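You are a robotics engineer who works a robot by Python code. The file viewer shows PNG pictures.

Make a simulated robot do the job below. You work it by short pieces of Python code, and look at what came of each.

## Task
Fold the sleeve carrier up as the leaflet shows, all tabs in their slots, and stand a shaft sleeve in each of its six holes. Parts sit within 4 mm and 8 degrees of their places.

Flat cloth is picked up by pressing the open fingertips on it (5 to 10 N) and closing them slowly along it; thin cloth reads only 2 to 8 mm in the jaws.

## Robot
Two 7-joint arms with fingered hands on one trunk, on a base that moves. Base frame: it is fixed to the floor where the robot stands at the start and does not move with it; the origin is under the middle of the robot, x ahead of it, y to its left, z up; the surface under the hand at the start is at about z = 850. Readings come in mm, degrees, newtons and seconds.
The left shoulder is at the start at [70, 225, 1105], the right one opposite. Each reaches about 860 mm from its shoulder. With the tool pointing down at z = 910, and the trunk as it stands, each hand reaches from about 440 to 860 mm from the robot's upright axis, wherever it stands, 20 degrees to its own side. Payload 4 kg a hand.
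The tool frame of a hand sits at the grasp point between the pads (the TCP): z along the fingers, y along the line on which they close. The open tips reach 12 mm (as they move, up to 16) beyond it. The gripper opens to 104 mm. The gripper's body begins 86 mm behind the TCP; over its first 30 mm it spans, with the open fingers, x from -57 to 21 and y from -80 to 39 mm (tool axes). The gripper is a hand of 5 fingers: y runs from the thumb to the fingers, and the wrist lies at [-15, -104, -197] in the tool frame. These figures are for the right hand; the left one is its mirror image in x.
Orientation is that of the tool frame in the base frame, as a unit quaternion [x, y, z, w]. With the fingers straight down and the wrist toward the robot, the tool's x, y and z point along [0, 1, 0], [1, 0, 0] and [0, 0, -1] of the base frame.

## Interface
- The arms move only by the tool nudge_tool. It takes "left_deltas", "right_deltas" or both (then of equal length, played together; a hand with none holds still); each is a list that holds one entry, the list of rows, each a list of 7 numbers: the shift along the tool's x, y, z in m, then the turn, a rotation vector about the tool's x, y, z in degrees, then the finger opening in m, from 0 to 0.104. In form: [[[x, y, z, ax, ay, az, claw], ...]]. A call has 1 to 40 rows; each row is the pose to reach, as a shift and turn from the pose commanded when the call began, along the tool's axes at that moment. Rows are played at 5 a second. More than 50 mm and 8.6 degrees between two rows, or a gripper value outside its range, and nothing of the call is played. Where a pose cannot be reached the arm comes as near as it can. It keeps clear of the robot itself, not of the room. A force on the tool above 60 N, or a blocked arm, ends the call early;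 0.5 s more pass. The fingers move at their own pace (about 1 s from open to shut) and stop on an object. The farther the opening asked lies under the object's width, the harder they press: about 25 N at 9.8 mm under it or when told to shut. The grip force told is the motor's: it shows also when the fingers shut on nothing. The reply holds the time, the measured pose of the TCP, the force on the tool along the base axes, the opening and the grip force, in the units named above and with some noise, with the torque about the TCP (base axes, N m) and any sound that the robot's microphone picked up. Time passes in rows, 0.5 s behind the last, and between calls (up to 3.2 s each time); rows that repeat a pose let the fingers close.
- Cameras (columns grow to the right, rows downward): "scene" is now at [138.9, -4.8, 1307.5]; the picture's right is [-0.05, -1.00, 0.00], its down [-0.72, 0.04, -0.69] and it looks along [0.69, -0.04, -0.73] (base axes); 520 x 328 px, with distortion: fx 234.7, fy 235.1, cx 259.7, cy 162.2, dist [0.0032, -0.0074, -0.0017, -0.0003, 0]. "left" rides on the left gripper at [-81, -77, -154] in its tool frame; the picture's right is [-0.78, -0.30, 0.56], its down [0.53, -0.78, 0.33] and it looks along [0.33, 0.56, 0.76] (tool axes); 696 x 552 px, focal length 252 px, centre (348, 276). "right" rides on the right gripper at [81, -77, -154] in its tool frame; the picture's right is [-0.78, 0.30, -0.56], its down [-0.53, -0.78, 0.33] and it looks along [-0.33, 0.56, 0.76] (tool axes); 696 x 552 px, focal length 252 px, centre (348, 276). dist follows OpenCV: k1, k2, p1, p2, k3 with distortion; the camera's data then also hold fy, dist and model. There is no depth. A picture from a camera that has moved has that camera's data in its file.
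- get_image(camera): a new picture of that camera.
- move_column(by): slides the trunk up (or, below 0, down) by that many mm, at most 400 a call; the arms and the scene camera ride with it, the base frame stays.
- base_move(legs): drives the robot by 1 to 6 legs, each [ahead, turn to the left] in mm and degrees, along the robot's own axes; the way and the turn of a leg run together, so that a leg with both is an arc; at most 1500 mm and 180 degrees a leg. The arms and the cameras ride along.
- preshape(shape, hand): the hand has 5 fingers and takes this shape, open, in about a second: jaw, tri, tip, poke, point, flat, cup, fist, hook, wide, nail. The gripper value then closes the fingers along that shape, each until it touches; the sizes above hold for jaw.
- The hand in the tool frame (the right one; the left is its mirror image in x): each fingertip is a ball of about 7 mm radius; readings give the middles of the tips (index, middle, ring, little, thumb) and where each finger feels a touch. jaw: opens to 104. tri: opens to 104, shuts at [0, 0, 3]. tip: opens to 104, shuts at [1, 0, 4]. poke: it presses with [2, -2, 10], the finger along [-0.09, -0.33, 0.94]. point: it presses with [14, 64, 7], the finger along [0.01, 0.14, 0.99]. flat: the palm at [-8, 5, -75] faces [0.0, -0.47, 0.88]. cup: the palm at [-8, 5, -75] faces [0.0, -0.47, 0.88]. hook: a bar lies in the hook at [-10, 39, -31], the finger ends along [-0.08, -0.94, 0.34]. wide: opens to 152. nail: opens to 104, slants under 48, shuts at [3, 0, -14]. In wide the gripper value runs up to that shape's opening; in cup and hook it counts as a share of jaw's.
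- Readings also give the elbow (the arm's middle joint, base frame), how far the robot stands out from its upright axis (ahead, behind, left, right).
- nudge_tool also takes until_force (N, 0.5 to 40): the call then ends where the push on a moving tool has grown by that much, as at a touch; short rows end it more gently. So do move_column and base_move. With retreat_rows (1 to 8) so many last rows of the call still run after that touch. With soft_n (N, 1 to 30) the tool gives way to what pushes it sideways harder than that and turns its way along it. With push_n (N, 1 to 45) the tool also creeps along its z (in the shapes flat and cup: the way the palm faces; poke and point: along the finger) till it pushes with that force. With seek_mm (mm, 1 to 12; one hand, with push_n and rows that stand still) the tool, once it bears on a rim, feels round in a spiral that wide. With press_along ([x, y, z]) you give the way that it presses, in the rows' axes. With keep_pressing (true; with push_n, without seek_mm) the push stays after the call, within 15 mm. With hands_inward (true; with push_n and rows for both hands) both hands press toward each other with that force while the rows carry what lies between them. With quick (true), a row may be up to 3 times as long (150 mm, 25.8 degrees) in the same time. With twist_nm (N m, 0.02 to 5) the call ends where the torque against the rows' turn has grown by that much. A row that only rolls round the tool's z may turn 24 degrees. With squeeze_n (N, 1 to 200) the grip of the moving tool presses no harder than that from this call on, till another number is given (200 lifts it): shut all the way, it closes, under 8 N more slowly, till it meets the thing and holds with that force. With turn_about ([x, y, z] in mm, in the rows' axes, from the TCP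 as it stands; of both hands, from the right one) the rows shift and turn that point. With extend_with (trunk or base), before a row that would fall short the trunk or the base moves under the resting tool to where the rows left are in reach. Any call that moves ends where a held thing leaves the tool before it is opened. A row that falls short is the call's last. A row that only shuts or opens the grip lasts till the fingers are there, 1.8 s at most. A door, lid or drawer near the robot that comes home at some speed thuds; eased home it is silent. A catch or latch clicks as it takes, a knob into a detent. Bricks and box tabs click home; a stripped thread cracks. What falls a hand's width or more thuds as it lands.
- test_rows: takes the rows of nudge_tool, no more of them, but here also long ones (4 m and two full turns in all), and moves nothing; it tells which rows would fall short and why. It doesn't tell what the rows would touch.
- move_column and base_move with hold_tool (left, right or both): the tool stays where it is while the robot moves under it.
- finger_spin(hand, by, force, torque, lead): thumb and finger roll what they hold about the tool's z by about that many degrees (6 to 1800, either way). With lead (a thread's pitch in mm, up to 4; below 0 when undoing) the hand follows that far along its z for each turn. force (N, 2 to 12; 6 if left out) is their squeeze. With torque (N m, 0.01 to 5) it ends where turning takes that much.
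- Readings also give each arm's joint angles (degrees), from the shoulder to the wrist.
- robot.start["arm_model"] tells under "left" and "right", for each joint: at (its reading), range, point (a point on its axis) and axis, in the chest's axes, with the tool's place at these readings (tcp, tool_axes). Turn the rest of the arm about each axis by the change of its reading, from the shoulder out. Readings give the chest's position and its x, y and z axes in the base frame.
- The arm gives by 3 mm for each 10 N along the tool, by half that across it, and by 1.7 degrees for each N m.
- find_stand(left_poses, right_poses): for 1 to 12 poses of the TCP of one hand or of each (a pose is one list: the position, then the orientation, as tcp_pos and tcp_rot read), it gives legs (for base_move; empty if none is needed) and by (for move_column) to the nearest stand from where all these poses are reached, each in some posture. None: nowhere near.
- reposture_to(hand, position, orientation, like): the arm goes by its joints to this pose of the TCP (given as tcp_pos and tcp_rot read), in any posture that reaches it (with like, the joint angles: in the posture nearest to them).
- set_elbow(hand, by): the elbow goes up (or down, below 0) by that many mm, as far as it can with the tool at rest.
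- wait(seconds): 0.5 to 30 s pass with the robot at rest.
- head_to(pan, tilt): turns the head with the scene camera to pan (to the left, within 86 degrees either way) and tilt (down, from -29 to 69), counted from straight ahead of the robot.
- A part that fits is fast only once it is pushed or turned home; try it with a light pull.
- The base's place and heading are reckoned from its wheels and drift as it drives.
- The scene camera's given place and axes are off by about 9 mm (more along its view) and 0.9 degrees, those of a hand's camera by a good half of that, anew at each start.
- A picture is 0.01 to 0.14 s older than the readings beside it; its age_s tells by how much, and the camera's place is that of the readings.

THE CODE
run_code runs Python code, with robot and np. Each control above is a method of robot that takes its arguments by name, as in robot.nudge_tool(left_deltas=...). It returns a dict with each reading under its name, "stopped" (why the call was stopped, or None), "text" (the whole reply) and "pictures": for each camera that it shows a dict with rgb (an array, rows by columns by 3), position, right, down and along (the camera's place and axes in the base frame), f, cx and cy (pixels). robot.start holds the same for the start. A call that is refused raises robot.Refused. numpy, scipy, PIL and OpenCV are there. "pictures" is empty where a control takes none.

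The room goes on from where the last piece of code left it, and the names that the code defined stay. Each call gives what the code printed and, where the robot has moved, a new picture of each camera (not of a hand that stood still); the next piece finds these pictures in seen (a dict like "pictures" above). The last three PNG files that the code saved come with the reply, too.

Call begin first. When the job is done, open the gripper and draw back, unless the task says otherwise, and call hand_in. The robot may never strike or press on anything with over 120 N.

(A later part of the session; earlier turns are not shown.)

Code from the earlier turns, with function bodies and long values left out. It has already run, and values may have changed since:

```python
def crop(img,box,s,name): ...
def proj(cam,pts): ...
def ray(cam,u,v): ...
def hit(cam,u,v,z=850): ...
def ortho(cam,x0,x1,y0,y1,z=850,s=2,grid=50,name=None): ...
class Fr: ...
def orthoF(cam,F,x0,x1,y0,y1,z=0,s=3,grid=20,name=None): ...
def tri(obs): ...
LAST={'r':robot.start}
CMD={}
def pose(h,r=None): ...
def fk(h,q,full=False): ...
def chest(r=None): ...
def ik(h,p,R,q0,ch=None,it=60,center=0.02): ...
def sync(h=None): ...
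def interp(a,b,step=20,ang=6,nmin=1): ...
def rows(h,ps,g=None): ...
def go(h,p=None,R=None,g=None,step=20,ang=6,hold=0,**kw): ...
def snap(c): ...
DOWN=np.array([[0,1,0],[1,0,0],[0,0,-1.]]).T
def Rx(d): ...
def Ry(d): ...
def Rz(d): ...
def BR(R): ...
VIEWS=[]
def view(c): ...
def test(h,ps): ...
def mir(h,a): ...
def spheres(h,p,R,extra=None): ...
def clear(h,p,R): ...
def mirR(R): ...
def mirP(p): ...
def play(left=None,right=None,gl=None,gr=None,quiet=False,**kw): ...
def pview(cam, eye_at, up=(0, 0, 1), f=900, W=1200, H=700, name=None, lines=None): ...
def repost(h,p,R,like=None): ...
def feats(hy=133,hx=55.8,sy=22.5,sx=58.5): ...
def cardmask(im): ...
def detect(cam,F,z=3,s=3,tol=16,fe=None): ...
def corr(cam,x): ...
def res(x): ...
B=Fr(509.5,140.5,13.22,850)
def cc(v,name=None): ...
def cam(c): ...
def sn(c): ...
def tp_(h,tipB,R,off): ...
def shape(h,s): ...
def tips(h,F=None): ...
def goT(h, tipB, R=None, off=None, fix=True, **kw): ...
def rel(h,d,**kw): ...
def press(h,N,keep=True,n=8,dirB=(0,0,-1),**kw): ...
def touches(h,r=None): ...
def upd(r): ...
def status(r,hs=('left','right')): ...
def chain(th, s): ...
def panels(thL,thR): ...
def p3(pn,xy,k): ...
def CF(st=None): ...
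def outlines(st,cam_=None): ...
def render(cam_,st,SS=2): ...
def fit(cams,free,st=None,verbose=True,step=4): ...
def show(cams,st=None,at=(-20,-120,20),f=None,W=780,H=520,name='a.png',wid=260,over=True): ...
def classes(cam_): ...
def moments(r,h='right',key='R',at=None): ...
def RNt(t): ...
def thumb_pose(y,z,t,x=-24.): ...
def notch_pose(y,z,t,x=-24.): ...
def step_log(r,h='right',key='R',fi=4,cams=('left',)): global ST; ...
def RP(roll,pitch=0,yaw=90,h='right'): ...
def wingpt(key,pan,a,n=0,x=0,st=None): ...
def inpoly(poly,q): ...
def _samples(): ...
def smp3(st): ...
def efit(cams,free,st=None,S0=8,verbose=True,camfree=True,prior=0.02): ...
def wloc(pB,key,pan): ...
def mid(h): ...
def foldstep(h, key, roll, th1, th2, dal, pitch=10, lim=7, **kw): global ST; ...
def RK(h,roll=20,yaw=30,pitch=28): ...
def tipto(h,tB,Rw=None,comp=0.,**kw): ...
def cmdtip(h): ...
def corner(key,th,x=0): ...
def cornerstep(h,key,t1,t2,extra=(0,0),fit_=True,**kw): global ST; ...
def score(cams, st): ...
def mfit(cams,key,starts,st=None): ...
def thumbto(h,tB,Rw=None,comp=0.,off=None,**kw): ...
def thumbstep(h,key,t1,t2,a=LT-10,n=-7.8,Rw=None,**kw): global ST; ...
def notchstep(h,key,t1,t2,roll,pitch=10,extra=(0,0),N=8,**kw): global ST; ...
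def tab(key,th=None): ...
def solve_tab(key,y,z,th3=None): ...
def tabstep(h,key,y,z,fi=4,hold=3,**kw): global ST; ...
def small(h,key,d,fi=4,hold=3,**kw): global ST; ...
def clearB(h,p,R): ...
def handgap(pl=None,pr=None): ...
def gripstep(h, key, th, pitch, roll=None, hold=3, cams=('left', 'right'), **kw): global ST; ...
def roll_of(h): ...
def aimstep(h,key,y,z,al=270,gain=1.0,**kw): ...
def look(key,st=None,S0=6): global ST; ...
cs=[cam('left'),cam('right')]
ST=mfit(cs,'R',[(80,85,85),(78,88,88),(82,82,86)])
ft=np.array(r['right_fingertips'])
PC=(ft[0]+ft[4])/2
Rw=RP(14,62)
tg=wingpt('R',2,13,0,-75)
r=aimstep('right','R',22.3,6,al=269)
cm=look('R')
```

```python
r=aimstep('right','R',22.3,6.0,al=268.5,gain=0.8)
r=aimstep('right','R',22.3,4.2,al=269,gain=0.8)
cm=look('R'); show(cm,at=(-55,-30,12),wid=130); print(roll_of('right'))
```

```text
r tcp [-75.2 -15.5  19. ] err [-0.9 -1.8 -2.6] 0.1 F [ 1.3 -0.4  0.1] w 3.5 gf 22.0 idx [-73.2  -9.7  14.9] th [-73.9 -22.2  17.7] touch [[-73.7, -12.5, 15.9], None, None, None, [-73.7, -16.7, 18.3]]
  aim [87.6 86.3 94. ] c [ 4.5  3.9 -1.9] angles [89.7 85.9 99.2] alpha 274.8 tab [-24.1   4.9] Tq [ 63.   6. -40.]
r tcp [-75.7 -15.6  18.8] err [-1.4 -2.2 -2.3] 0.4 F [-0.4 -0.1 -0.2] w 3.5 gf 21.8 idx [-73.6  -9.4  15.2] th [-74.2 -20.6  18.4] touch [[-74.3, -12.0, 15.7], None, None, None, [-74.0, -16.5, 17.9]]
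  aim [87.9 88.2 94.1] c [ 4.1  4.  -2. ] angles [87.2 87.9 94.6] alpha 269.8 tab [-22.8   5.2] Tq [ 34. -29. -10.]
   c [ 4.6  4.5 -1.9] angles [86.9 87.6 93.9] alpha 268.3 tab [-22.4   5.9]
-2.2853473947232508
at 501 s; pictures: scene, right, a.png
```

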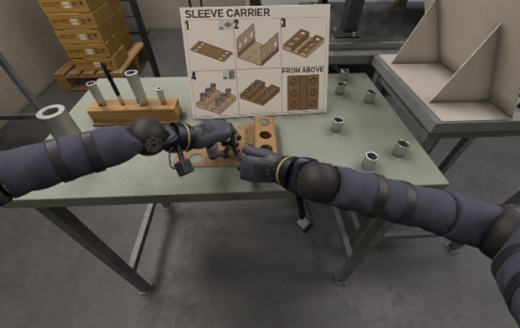

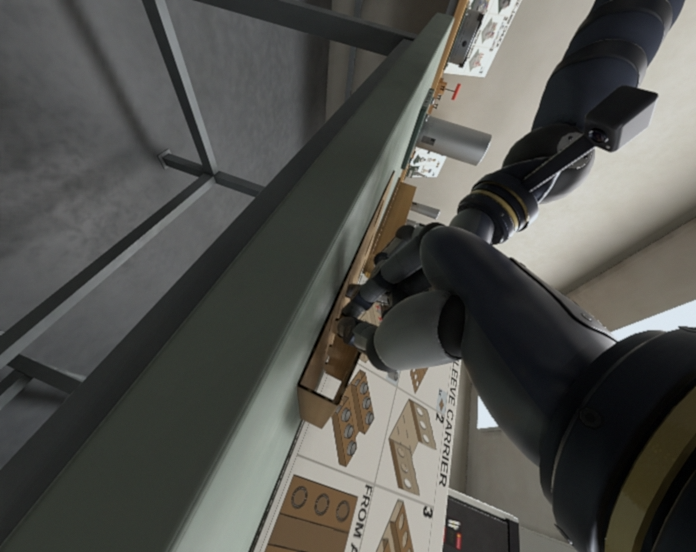

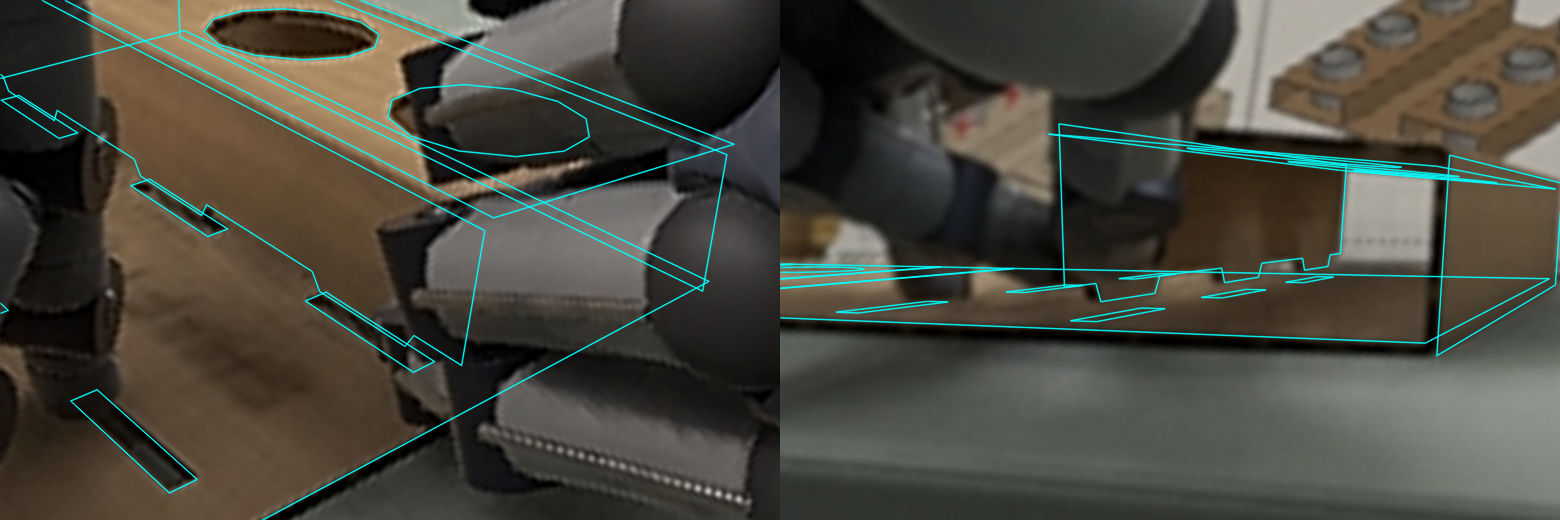

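```python
def seat(h,key,n=6,dz=-1.5,fmax=6):
    s=-1 if key=='R' else 1; clicked=False
    for i in range(n):
        dy=0 if clicked else float(np.clip((s*22.3-tab(key)[0])*0.7,-1.2,1.2))
        fz=(B.R.T@np.array(LAST['r'].get(h+'_mean force',[0,0,0])))[2]
        r=rel(h,[0,dy,dz if (fz<2 or clicked) else 0],step=0.6,hold=3); cm=look(key)
        clicked|='click' in r['text']
        if (B.R.T@np.array(r[h+'_mean force']))[2]>fmax or (clicked and (B.R.T@np.array(r[h+'_mean force']))[2]>3): break
    return cm,clicked
cm,ck=seat('right','R'); print(ck); show(cm,at=(-55,-30,12),wid=130)
```

```text
r tcp [-74.6 -14.8  17.1] err [-0.3 -1.5 -2.5] 0.4 F [-0.6 -0.5  0.1] w 3.5 gf 22.1 idx [-72.5  -8.7  13.5] th [-73.1 -19.9  16.7] touch [[-72.8, -12.0, 13.7], None, None, None, [-73.0, -15.9, 16.2]]
   c [ 4.6  4.4 -1.9] angles [87.5 87.5 93.6] alpha 268.6 tab [-22.2   5.4]
r tcp [-75.1 -14.2  16.6] err [-0.8 -0.8 -1.5] 0.2 F [-0.  -0.2  0.1] w 3.4 gf 21.6 idx [-73.1  -8.   13. ] th [-73.8 -19.1  14.9] touch [[-73.1, -10.9, 13.2], None, None, None, [-73.1, -15.7, 15.6]]
   c [ 4.7  4.6 -1.9] angles [87.8 87.9 92.9] alpha 268.6 tab [-22.    4.7]
r tcp [-75.3 -14.9  15.4] err [-1.  -1.2 -1.2] 0.2 F [-0.9 -0.8  0.5] w 3.4 gf 21.9 idx [-73.2  -8.7  11.8] th [-73.9 -19.7  13.7] touch [[-73.6, -11.9, 12.1], None, None, None, [-72.9, -15.8, 14.7]]
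   c [ 4.6  4.5 -2. ] angles [86.8 90.6 90.1] alpha 267.6 tab [-21.9   3. ]
r tcp [-76.8 -15.3  13.4] err [-2.5 -1.4 -1.7] 0.2 F [0.  1.7 2.2] w 3.4 gf 22.0 idx [-74.7  -9.   10.2] th [-75.2 -20.1  12.8] touch [[-74.3, -12.6, 9.8], None, None, None, [-75.0, -15.6, 12.0]]
TEXT: ['heard: click, click, click']
   c [ 4.7  4.7 -1.9] angles [88.9 90.2 92.1] alpha 271.2 tab [-22.5   1.4]
r tcp [-76.8 -15.2  13.1] err [-2.5 -1.3 -0.5] 0.1 F [0.5 1.2 4.2] w 3.2 gf 20.9 idx [-75.9  -9.2   9.5] th [-75.2 -20.   12.5] touch [[-74.3, -12.4, 9.5], None, None, None, [-75.9, -15.7, 11.9]]
   c [ 4.7  4.7 -1.8] angles [89.4 90.1 91.7] alpha 271.2 tab [-22.3   1. ]
True
at 507 s; pictures: scene, right, a.png
```

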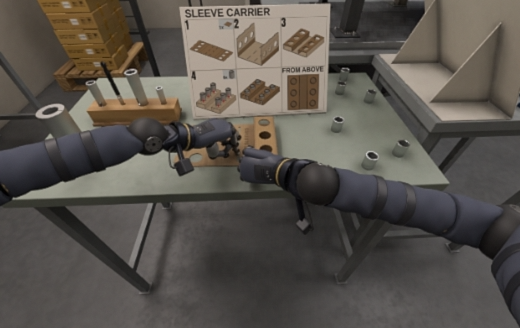

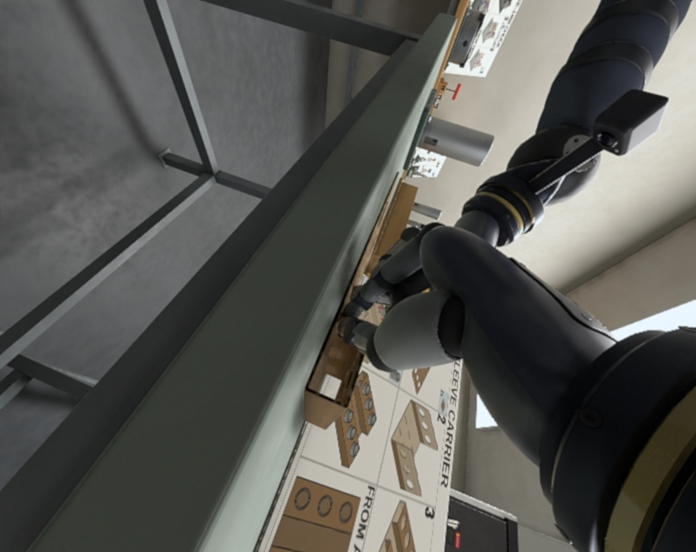

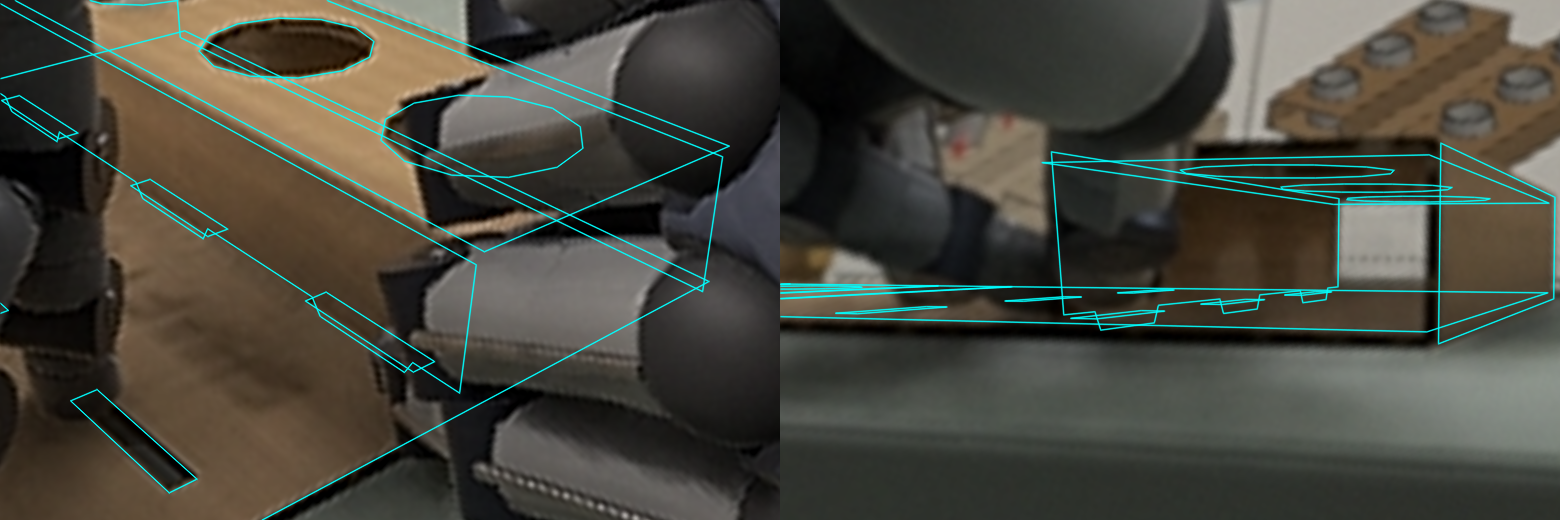

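```python
r=play(right=[CMD['right']]*6,gr=0.012); cm=look('R')
r=rel('right',[-26,0,2.5],step=2,hold=1,until_force=5); 
if not r['stopped']:
    r=rel('right',[-15,-10,45],step=6,hold=1,quiet=True)
    r=go('right',B.w([-85,-60,85]),RK('right',0,25,45),step=8,ang=5,hold=3); sync('right')
cm=look('R')
show(cm,at=(-60,-45,12),wid=130); show(cm,at=(-60,-45,12),wid=130,over=False,name='b.png')
```

```text
r tcp [-75.2 -14.4  12.2] err [-0.9 -0.4 -1.4] 0.2 F [0.1 0.  1.4] w 13.3 gf 0.0 idx [-73.   -2.9   8.7] th [-73.3 -23.8  11.9] touch None
   c [ 4.7  4.7 -1.9] angles [88.8 90.3 92.1] alpha 271.2 tab [-22.6   1.4]
r tcp [-101.8  -15.8   14.2] err [-1.5 -1.9 -1.9] 0.2 F [-0.6 -0.7  0.2] w 12.2 gf 0.1 idx [-99.   -3.1  10.8] th [-99.1 -28.   12.9] touch None
r tcp [-85.9 -61.8  85.1] err [-0.9 -1.8  0.1] 0.3 F [0.2 0.  0.2] w 12.1 gf 0.1 idx [-75.6 -55.7  91.4] th [-91.8 -64.2  74.3] touch None
   c [ 5.2  4.9 -1.9] angles [87.5 91.6 90.4] alpha 269.5 tab [-22.4   1.3]
at 520 s; pictures: scene, right, a.png, b.png
```

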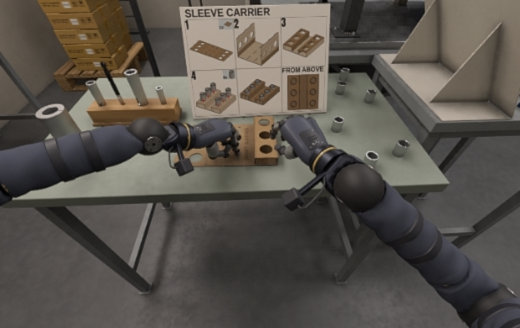

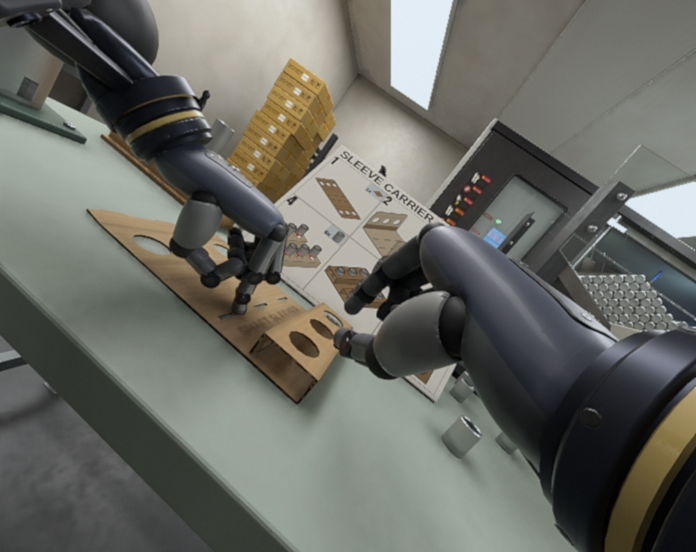

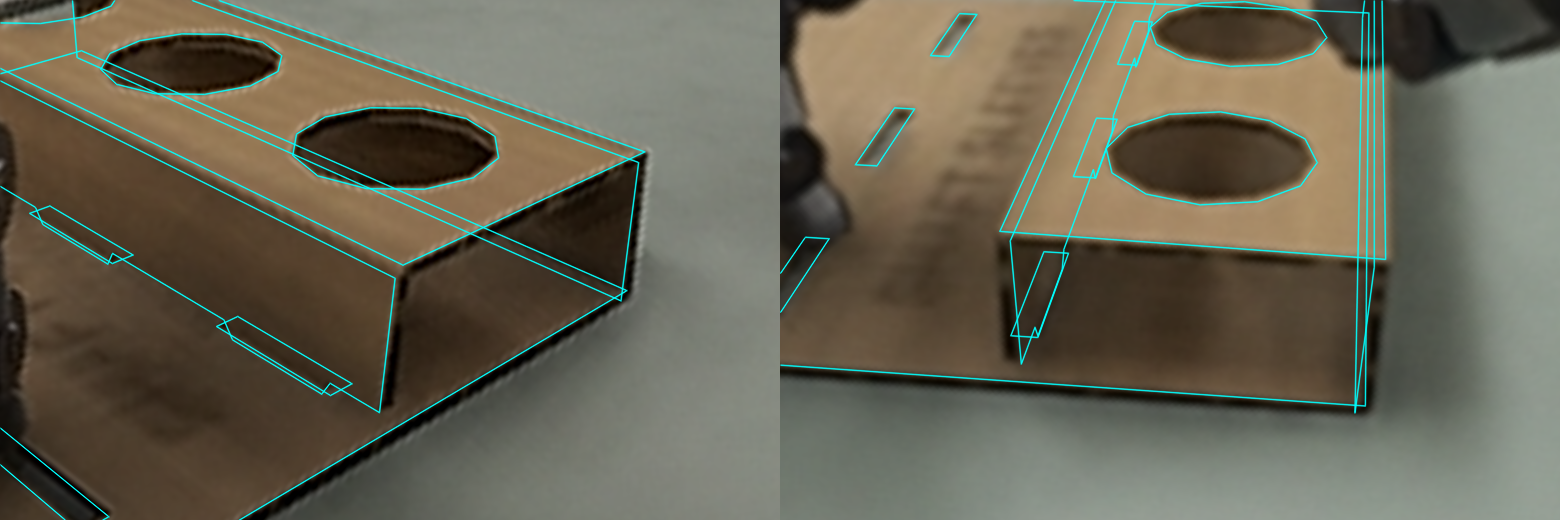

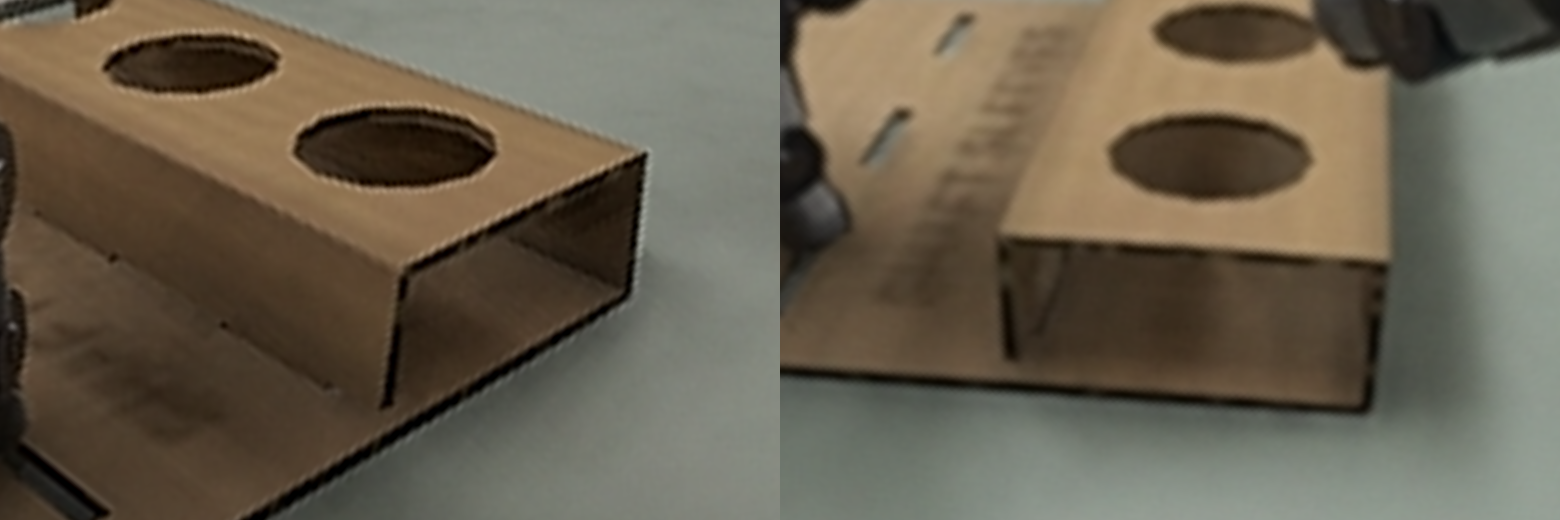

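```python
r=rel('left',[0,0,40],step=3,hold=1); sync('left')
r=go('left',B.w([-70,170,200]),BR(Rz(-10)@DOWN),step=15,ang=5,hold=3); sync('left')
v1=cam('left'); VL=[cc(v) for v in VIEWS if v['name']=='left']
orthoF(v1,B,-200,300,100,650,z=0,s=1.6,grid=50,name='a.png')
pview(v1,B.w([20,400,50]),f=500,W=800,H=600,name='b.png');
```

```text
l tcp [-39.   36.9  36.7] err [  1.2   0.3 -12.6] 1.4 F [-0.1  0.  -0.7] w 0.1 gf 0.0 idx [-41.9  34.2  33.5] th [-54.   50.8  72.7] touch None
l tcp [-71.5 168.1 196.2] err [-1.5 -1.9 -3.8] 0.3 F [ 0.1 -0.3  0.1] w 0.1 gf 0.1 idx [-72.7 164.3 193. ] th [-75.8 163.6 237.1] touch None
at 526 s; pictures: scene, left, a.png, b.png
```

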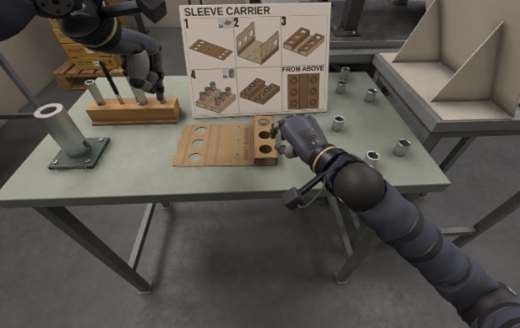

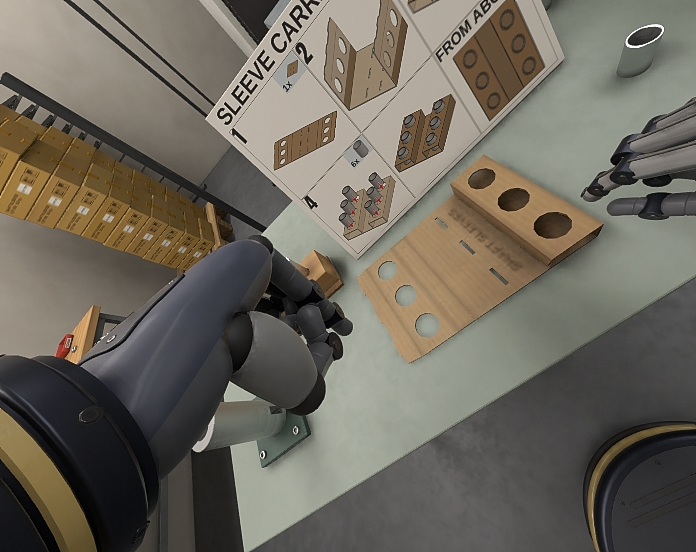

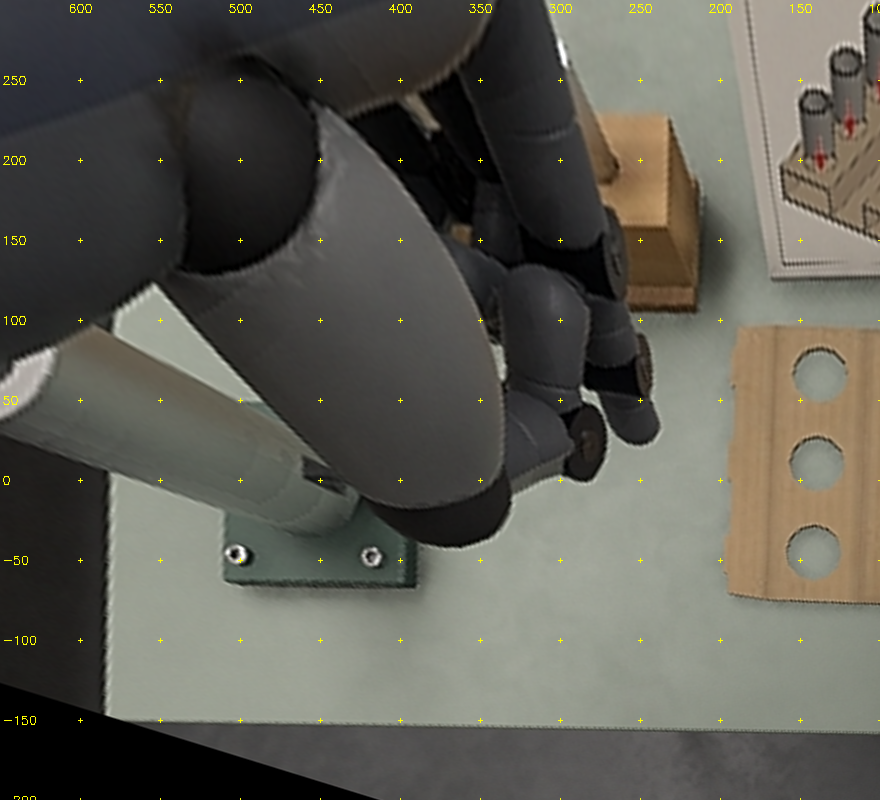

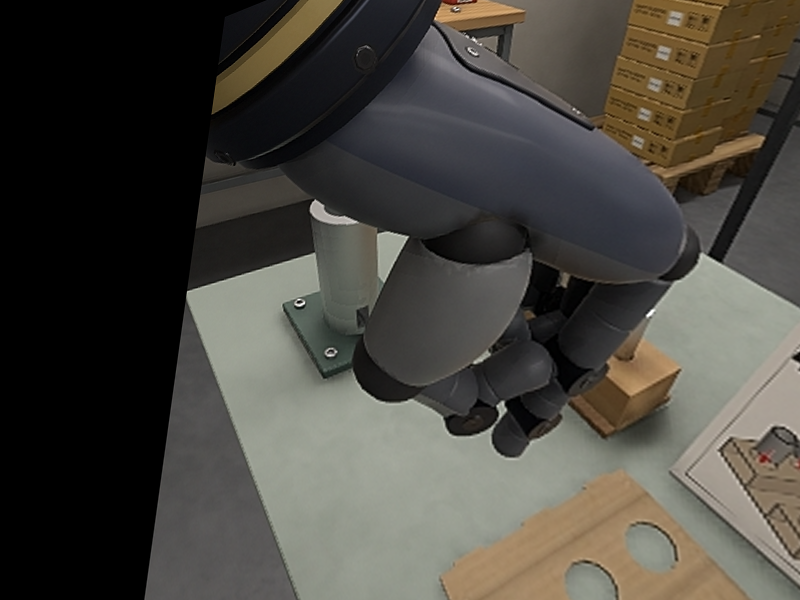

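```python
shape('right','poke'); r=play(right=[CMD['right']]*2,quiet=True); sync('right')
cs=[cam('left'),cam('right')]; ST=efit(cs,'c')
Rk=RK('right',0,40,22); hc=wingpt('R',1,28.1,0,0); print(hc)
r=tipto('right',hc+[0,0,50],Rk,step=8,ang=4,hold=3,quiet=True); sync('right')
r=tipto('right',hc+[0,0,20],step=4,hold=3)
r=tipto('right',hc+[0,0,-1.5],step=2,hold=2,until_force=2.5)
if not r['stopped']:
    r=rel('right',[-4,-72,0],step=2.5,hold=2,until_force=4)
    r=rel('right',[0,6,0],step=2,hold=1,quiet=True); r=rel('right',[0,0,35],step=3,hold=2)
cs=[cam('left'),cam('right')]; ST['c']=ST['c']+[-4,-62,0]; ST=efit(cs,'c',S0=12); ST=efit(cs,'cR')
show(efit.cams,at=(0,40,10),wid=360)
```

```text
poke 0.0 [[2.4, 6.7, 4.9], [-9.3, -3.7, -41.6], [-24.7, -6.5, -47.7], [-37.4, -7.8, -54.7], [11.1, 0.3, -37.6]]
efit c [ 5.   7.  -2.2] L [0. 0. 0.] R [87.5 91.6 90.4] | tipL [184.5   1.5] tipR [-22.4   4.3] n [442, 354] rms 0.34 dcam [np.float64(0.2), np.float64(0.0)]
[  3.  -44.   27.9]
r tcp [  5.  -45.6  50.6] err [2.5 1.2 0.7] 0.4 F [ 0.  -0.2  0.3] w 0.0 gf 0.1 idx [  5.5 -42.8  48.6] th [-12.8 -52.1  86.9] touch None
r tcp [  6.1 -45.1  27.9] err [ 3.5  1.6 -0.5] 0.4 F [-0.2  0.8 -0.1] w 0.0 gf 0.1 idx [  6.5 -42.4  25.9] th [-11.7 -51.7  64.2] touch None
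r tcp [   0.5 -117.9   28.9] err [2.  0.8 0.5] 0.4 F [-0.1 -0.3  0.2] w 0.0 gf 0.2 idx [   0.3 -115.3   26.6] th [ -17.5 -125.3   65.1] touch None
r tcp [   0.7 -112.3   65.2] err [2.2 0.4 1.8] 0.4 F [-0.2 -0.1 -0.1] w 0.0 gf 0.1 idx [   0.5 -109.7   62.9] th [ -17.3 -119.7  101.4] touch None
efit c [  3.8 -53.7  -3.1] L [0. 0. 0.] R [87.5 91.6 90.4] | tipL [184.5   1.5] tipR [-22.4   4.3] n [448, 335] rms 0.33 dcam [np.float64(0.2), np.float64(0.1)]
efit c [  3.7 -53.6  -3.1] L [0. 0. 0.] R [87.7 92.4 89. ] | tipL [184.5   1.5] tipR [-22.2   3.4] n [447, 337] rms 0.32 dcam [np.float64(0.1), np.float64(0.2)]
at 548 s; pictures: scene, right, a.png
```

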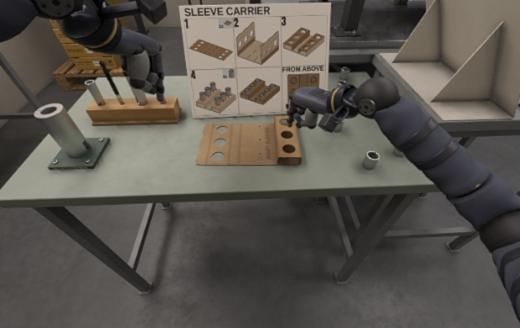

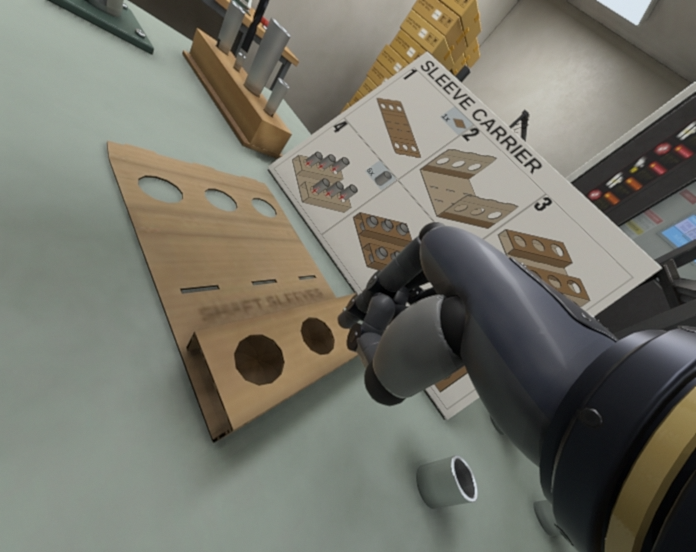

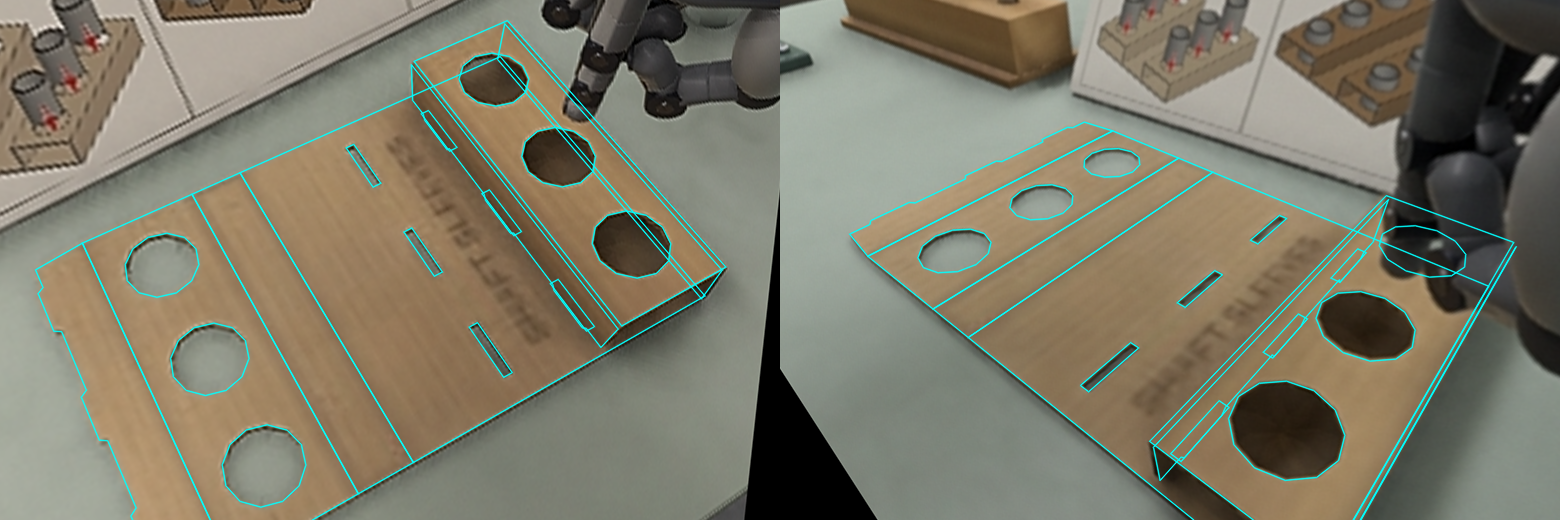

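```python
B0=B; B=CF(); ST['c']=np.zeros(3); ST['R']=np.array([88.,92,89.5]); print(B.o,B.deg)
def clearB(h,p,R):
    S=spheres(h,p,R); c=B0.l(S[:,:3]); rad=S[:,3]
    tab_=np.where(c[:,0]>-158,c[:,2],np.where(c[:,2]>0,np.hypot(c[:,0]+158,c[:,2]),-158-c[:,0]))-rad
    dr=np.maximum(np.hypot(c[:,0]+10,c[:,1]-443)-27,0); post=np.hypot(dr,np.maximum(c[:,2]-125,0))-rad
    lf=(128+0.56*c[:,2]-c[:,0])*0.872-rad
    return dict(table=tab_.min().round(),post=post.min().round(),leaflet=lf.min().round())
Rk=RK('right',0,40,27); sync('right')
r=tipto('right',[-27,-36,55],Rk,step=6,ang=3,hold=3,quiet=True); sync('right')
r=tipto('right',[-27,-36,42],step=3,hold=3)
r=rel('right',[0,0,-12],step=1,until_force=2.5)
press('right',12)
shape('left','nail'); sync('left')
r=play(left=[CMD['left']]*5,gr=0.032,gl=0.032); print(r['left_fingertips'])
Rw=RP(6,0,h='left'); print(test('left',[(B.w([-27,172,60]),Rw),(B.w([-27,172,-4]),Rw),(B.w([-27,145,58]),RP(38,0,h='left')),(B.w([0,142,35]),RP(-62,10,h='left'))]).split('\n')[0], clearB('left',B.w([-27,165,30]),RP(38,0,h='left')))
r=go('left',B.w([-27,172,50]),Rw,step=15,ang=5,hold=4); print(r['left_joint angles'])
cs=[cam('left'),cam('right')]; ST=efit(cs,'c'); show(efit.cams,at=(-27,150,20),wid=220)
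```

```text
[525.4  89.2 850. ] 10.124951343255837
r tcp [-25.8 -38.   43.6] err [ 1.1  0.7 -0.6] 0.0 F [ 0.3  0.1 -0.2] w 0.0 gf 0.1 idx [-25.9 -35.3  41.4] th [-46.1 -47.6  78. ] touch None
r tcp [-28.2 -36.3  38.1] err [0. 0. 0.] 0.0 F [-0.4  0.1  1.7] w 0.0 gf 0.1 idx [-27.5 -33.3  36. ] th [-48.5 -45.9  72.5] touch [[-28.5, -34.0, 29.4], None, None, None, None]
TEXT: ["stopped in row 10 (right hand): the force on the tool changed by as much as was asked; the commanded pose now lies on the row's line, as far along as the tool got"]
r tcp [-29.4 -37.7  34.6] err [0. 0. 0.] 0.0 F [-1.2 -1.3  9.6] w 0.0 gf 0.1 idx [-28.4 -34.3  32.2] th [-49.9 -47.7  68.7] touch [[-26.0, -29.5, 28.0], None, None, None, None]
  tips [-28.4 -34.3  32.2]
nail 95.2 [[0.1, 54.2, 4.1], [9.5, -4.4, -47.3], [25.2, -7.0, -56.5], [37.2, -7.9, -61.1], [-0.9, -55.0, 3.0]]
l tcp [-86.6 217.4 197.6] err [ 1.4 -0.  -0.7] 0.0 F [-0.1  0.   0. ] w 32.6 gf 0.2 idx [-63.9 213.1 211.8] th [-110.3  218.8  212.8] touch None
[[-1.6, 23.2, -14.1], [9.5, -4.4, -47.3], [25.4, -7.2, -55.8], [36.5, -7.1, -61.3], [-1.6, -23.6, -15.3]]
every row is in reach {'table': np.float64(47.0), 'post': np.float64(48.0), 'leaflet': np.float64(106.0)}
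l tcp [-26.  173.6  51.3] err [1.  1.6 1.3] 0.1 F [ 0.2  0.  -0.1] w 32.6 gf 0.1 idx [-27.7 152.   67.7] th [-27.5 198.7  64.1] touch None
[83.1, 30.4, -76.8, 60.6, 119.0, -76.6, -66.6]
efit c [-0.7 -0.4 -0.1] L [0. 0. 0.] R [88.  92.  89.5] | tipL [184.5   1.5] tipR [-22.2   3.5] n [324, 305] rms 0.42 dcam [np.float64(0.6), np.float64(0.7)]
at 566 s; pictures: scene, right, left, a.png
```

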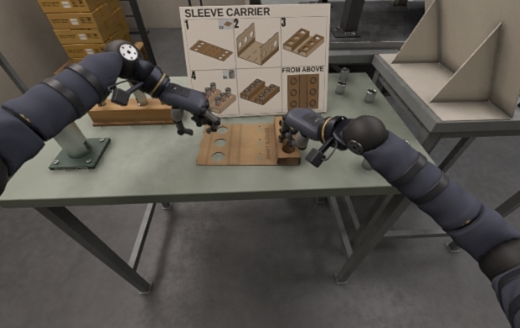

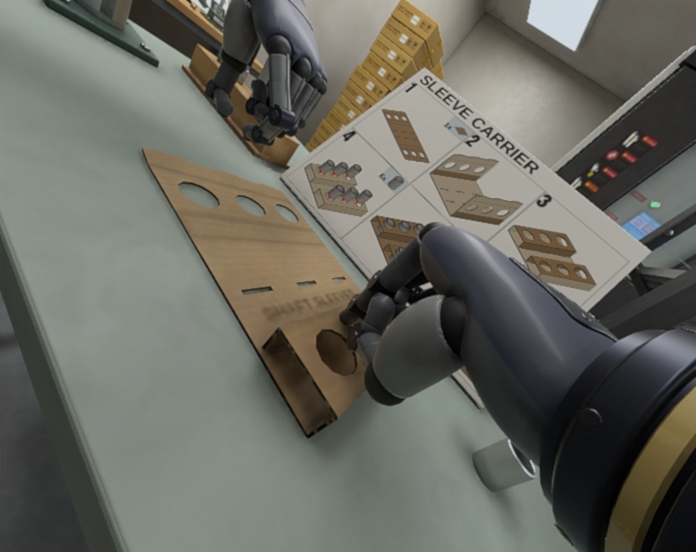

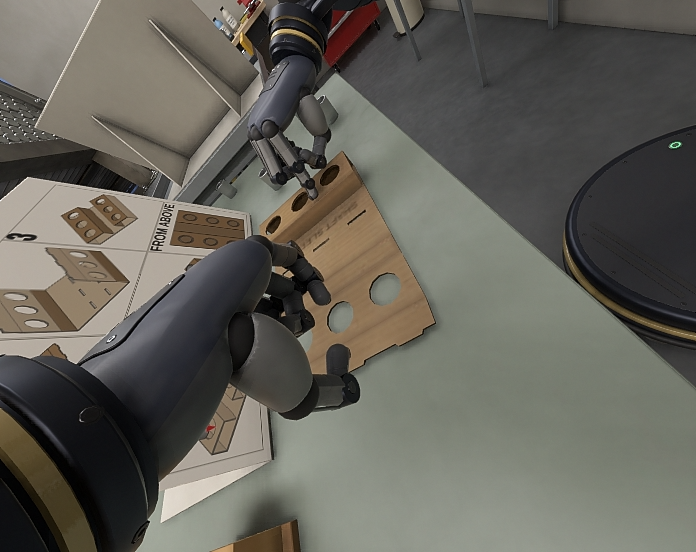

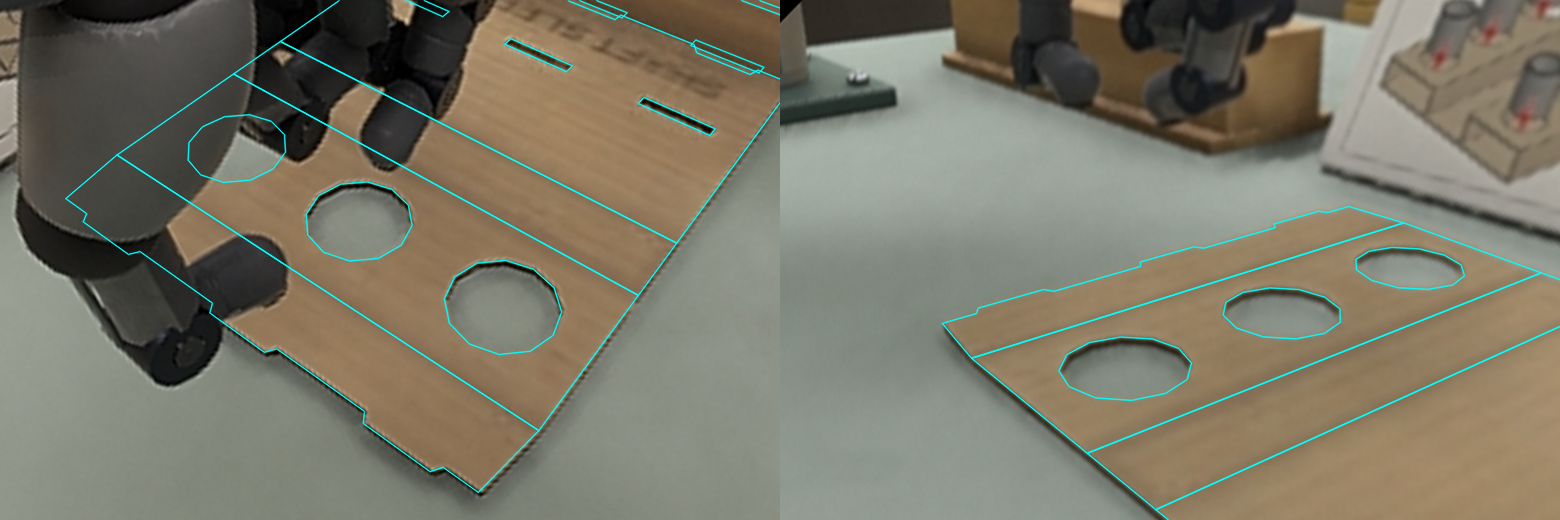

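```python
sync('left')
r=go('left',B.w([-27,172,4]),Rw,step=6,hold=4)
r=rel('left',[0,0,-14],step=0.7,until_force=2.5)
for i in range(9):
    r=rel('left',[0,-2,0],step=1,hold=2)
    if abs((B.R.T@r['left_mean force'])[1])>5: break
status(r,['right'])
show([cam('left'),cam('right')],at=(-27,175,8),wid=110,over=False)
```

```text
l tcp [-25.9 171.    3.1] err [ 1.1 -1.  -0.9] 0.1 F [ 0.1  0.2 -0. ] w 32.6 gf 0.0 idx [-27.5 149.5  19.6] th [-27.6 196.1  15.8] touch None
l tcp [-27.1 170.2  -4.9] err [0. 0. 0.] 0.0 F [-0.3  1.   1.9] w 32.5 gf 0.1 idx [-28.7 148.7  11.6] th [-28.7 195.3   7.8] touch [None, None, None, None, [-25.2, 197.2, -0.7]]
TEXT: ["stopped in row 13 (left hand): the force on the tool changed by as much as was asked; the commanded pose now lies on the row's line, as far along as the tool got"]
l tcp [-27.6 169.6  -4.1] err [-0.5  1.4  0.8] 0.2 F [ 0.2 -0.1  1.2] w 32.6 gf 0.0 idx [-29.2 148.   12.3] th [-29.8 196.1   7.3] touch [None, None, None, None, [-26.7, 197.4, 0.0]]
l tcp [-27.4 166.3  -4.1] err [-0.3  0.1  0.8] 0.2 F [ 0.  -0.3  0.4] w 32.7 gf 0.0 idx [-29.  144.7  12.3] th [-29.7 191.7   9.2] touch None
l tcp [-28.2 165.2  -3.5] err [-1.1  0.9  1.4] 0.1 F [0.  0.8 0.7] w 32.3 gf 0.1 idx [-29.8 143.5  12.9] th [-30.3 191.1   9.8] touch [None, None, None, None, [-25.8, 188.9, 1.4]]
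l tcp [-27.2 165.5  -4.3] err [-0.1  3.3  0.6] 0.3 F [0.2 3.3 3.2] w 33.0 gf 0.0 idx [-28.8 143.9  12.1] th [-30.2 191.7   7.8] touch [None, None, None, None, [-25.8, 189.4, -0.0]]
l tcp [-27.  165.1  -4.4] err [0.1 4.9 0.5] 0.3 F [-0.3  6.4  1.8] w 33.4 gf 0.0 idx [-28.6 143.5  12. ] th [-30.  191.3   7.7] touch [None, None, None, None, [-25.6, 186.6, 0.0]]
r tcp [-28.5 -37.5  35.3] err [0.8 0.2 0.7] 0.3 F [-0.6 -1.9 12. ] w 0.0 gf 0.1 idx [-27.  -33.2  31.8] th [-49.2 -47.4  69.4] touch [[-25.8, -32.6, 29.1], None, None, None, None]
at 577 s; pictures: scene, left, a.png
```

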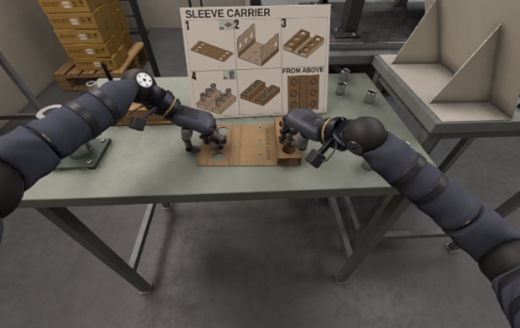

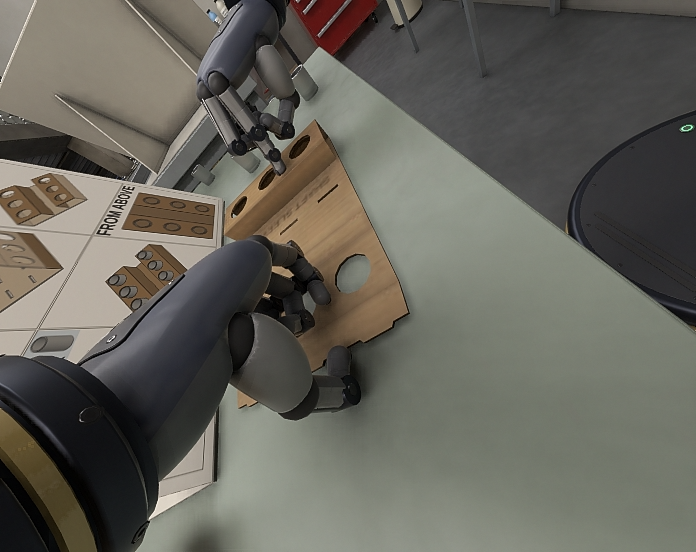

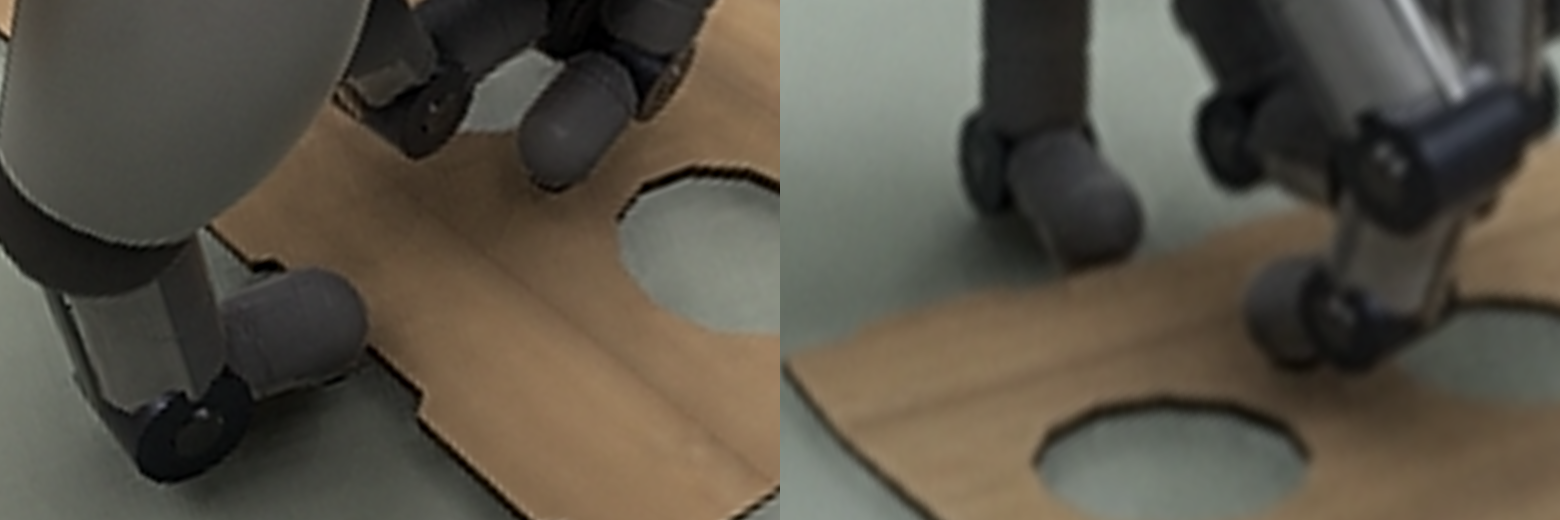

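```python
NOTCH=np.array([-2.,-18.,-8.])
def notch_poseL(y,z,t,x):
    Rw=RP(t,0,h='left'); return (B.w([x,y,z])-Rw@NOTCH,Rw)
n0=B.l(CMD['left'][0]+CMD['left'][1]@NOTCH); print(n0)
hinge=np.array([77.5,1.5]); rad=np.linalg.norm(n0[1:]-hinge)+0.3
for a,t in ((4,6),(9,11),(15,19),(21,27),(27,35),(31,40)):
    e=hinge+(rad-0.06*a)*np.array([np.cos(np.radians(a)),np.sin(np.radians(a))])
    r=go('left',*notch_poseL(*e,t,n0[0]),step=2,ang=2,hold=4)
    if not r.get('left_touch') or r['stopped']: break
    ST=efit([cam('left'),cam('right')],'cL',dict(ST,L=np.array([0.55*a,0.56*a,0.1*a])),verbose=False)
    f=(B.R.T@np.array(r['left_mean force']))[1:]@np.array([np.cos(np.radians(a)),np.sin(np.radians(a))])
    rad+=np.clip((f-5)*0.3,-1,1); print('   ',ST['c'],ST['L'],'radial',round(f,1),round(rad,1))
show(efit.cams,at=(-25,150,40),wid=170)
```

```text
[-29.1 179.    1.1]
l tcp [-25.6 163.5   0. ] err [ 1.6  3.4 -2.5] 0.2 F [-0.3  6.7 -0.1] w 32.9 gf 0.0 idx [-27.1 141.8  16.4] th [-27.7 189.1  12.4] touch [None, None, None, None, [-23.6, 181.7, 6.1]]
    [-0.2 -1.2 -0.3] [1.  1.9 1.4] radial 6.6 102.3
l tcp [-25.2 161.9  11.2] err [ 1.9  3.1 -1.8] 0.6 F [0.4 7.4 0.5] w 32.2 gf 0.1 idx [-26.8 141.6  29.3] th [-27.5 188.4  21.5] touch [None, None, None, None, [-23.6, 180.5, 14.8]]
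    [ 0.6 -2.  -0.4] [1.2 8.  3.4] radial 7.4 103.0
l tcp [-26.9 158.2  26.9] err [0.2 1.7 0.7] 0.5 F [0.1 6.8 0.6] w 32.1 gf 0.0 idx [-28.3 140.8  47.7] th [-29.1 185.9  33.4] touch [None, None, None, None, [-24.5, 178.3, 27.7]]
    [ 1.3 -2.2 -0. ] [ 2.1 16.   2.8] radial 6.7 103.5
l tcp [-26.2 152.8  39.3] err [ 1.  -0.5  0.1] 0.6 F [-0.1  0.1  0.2] w 32.4 gf 0.1 idx [-27.7 138.4  62.3] th [-28.1 181.2  41.9] touch None
at 585 s; pictures: scene, left, a.png
```

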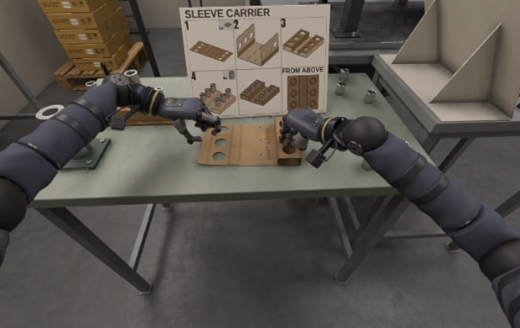

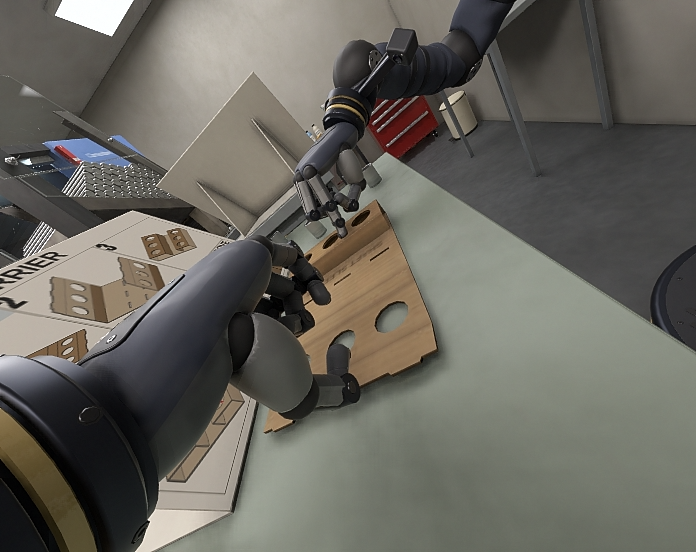

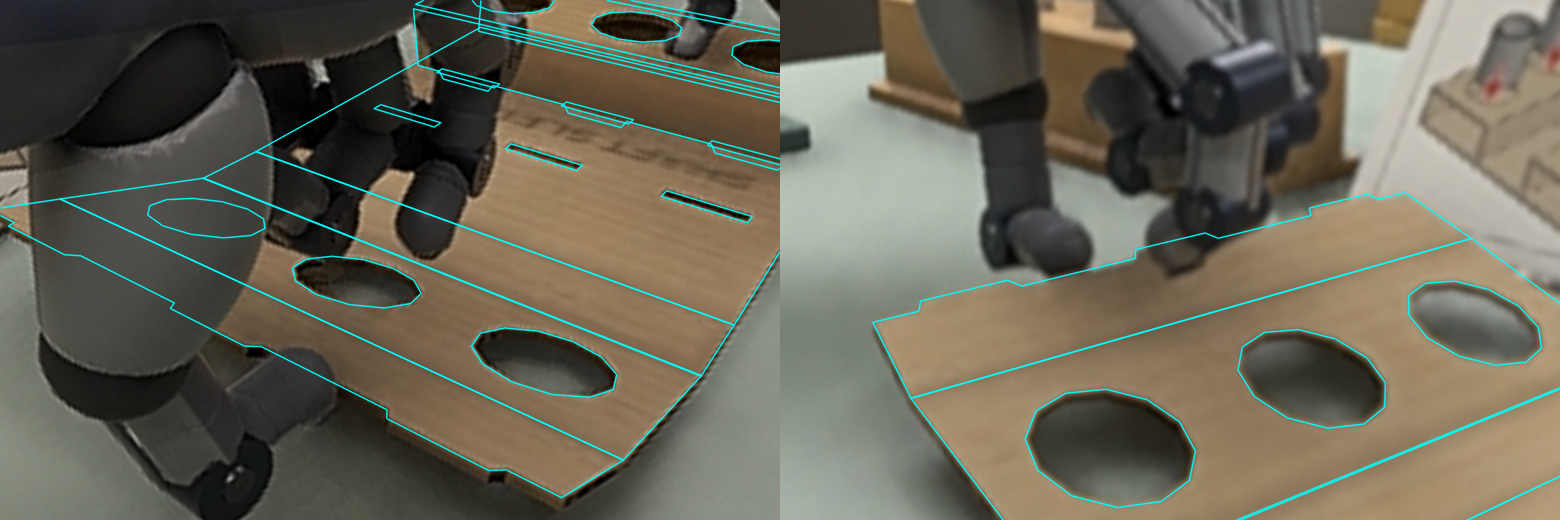

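```python
cs=[cam('left'),cam('right')]; ST=mfit(cs,'L',[(1,4,2),(2,7,2)]); print(wingpt('L',2,24,0,-27),wingpt('L',1,40,0,-27))
show(efit.cams,at=(-25,150,10),wid=170)
```

```text
[(151, array([3. , 0.2, 2.2])), (151, array([2.8, 0.5, 2.1]))]
efit c [ 0.5 -1.7 -0.2] L [2.9 0.2 3. ] R [88.  92.  89.5] | tipL [184.2   8.5] tipR [-22.2   3.5] n [316, 307] rms 0.41 dcam [np.float64(0.6), np.float64(0.7)]
[-26.  182.6   8.5] [-26.2 142.2   5. ]
at 585 s; pictures: a.png
```

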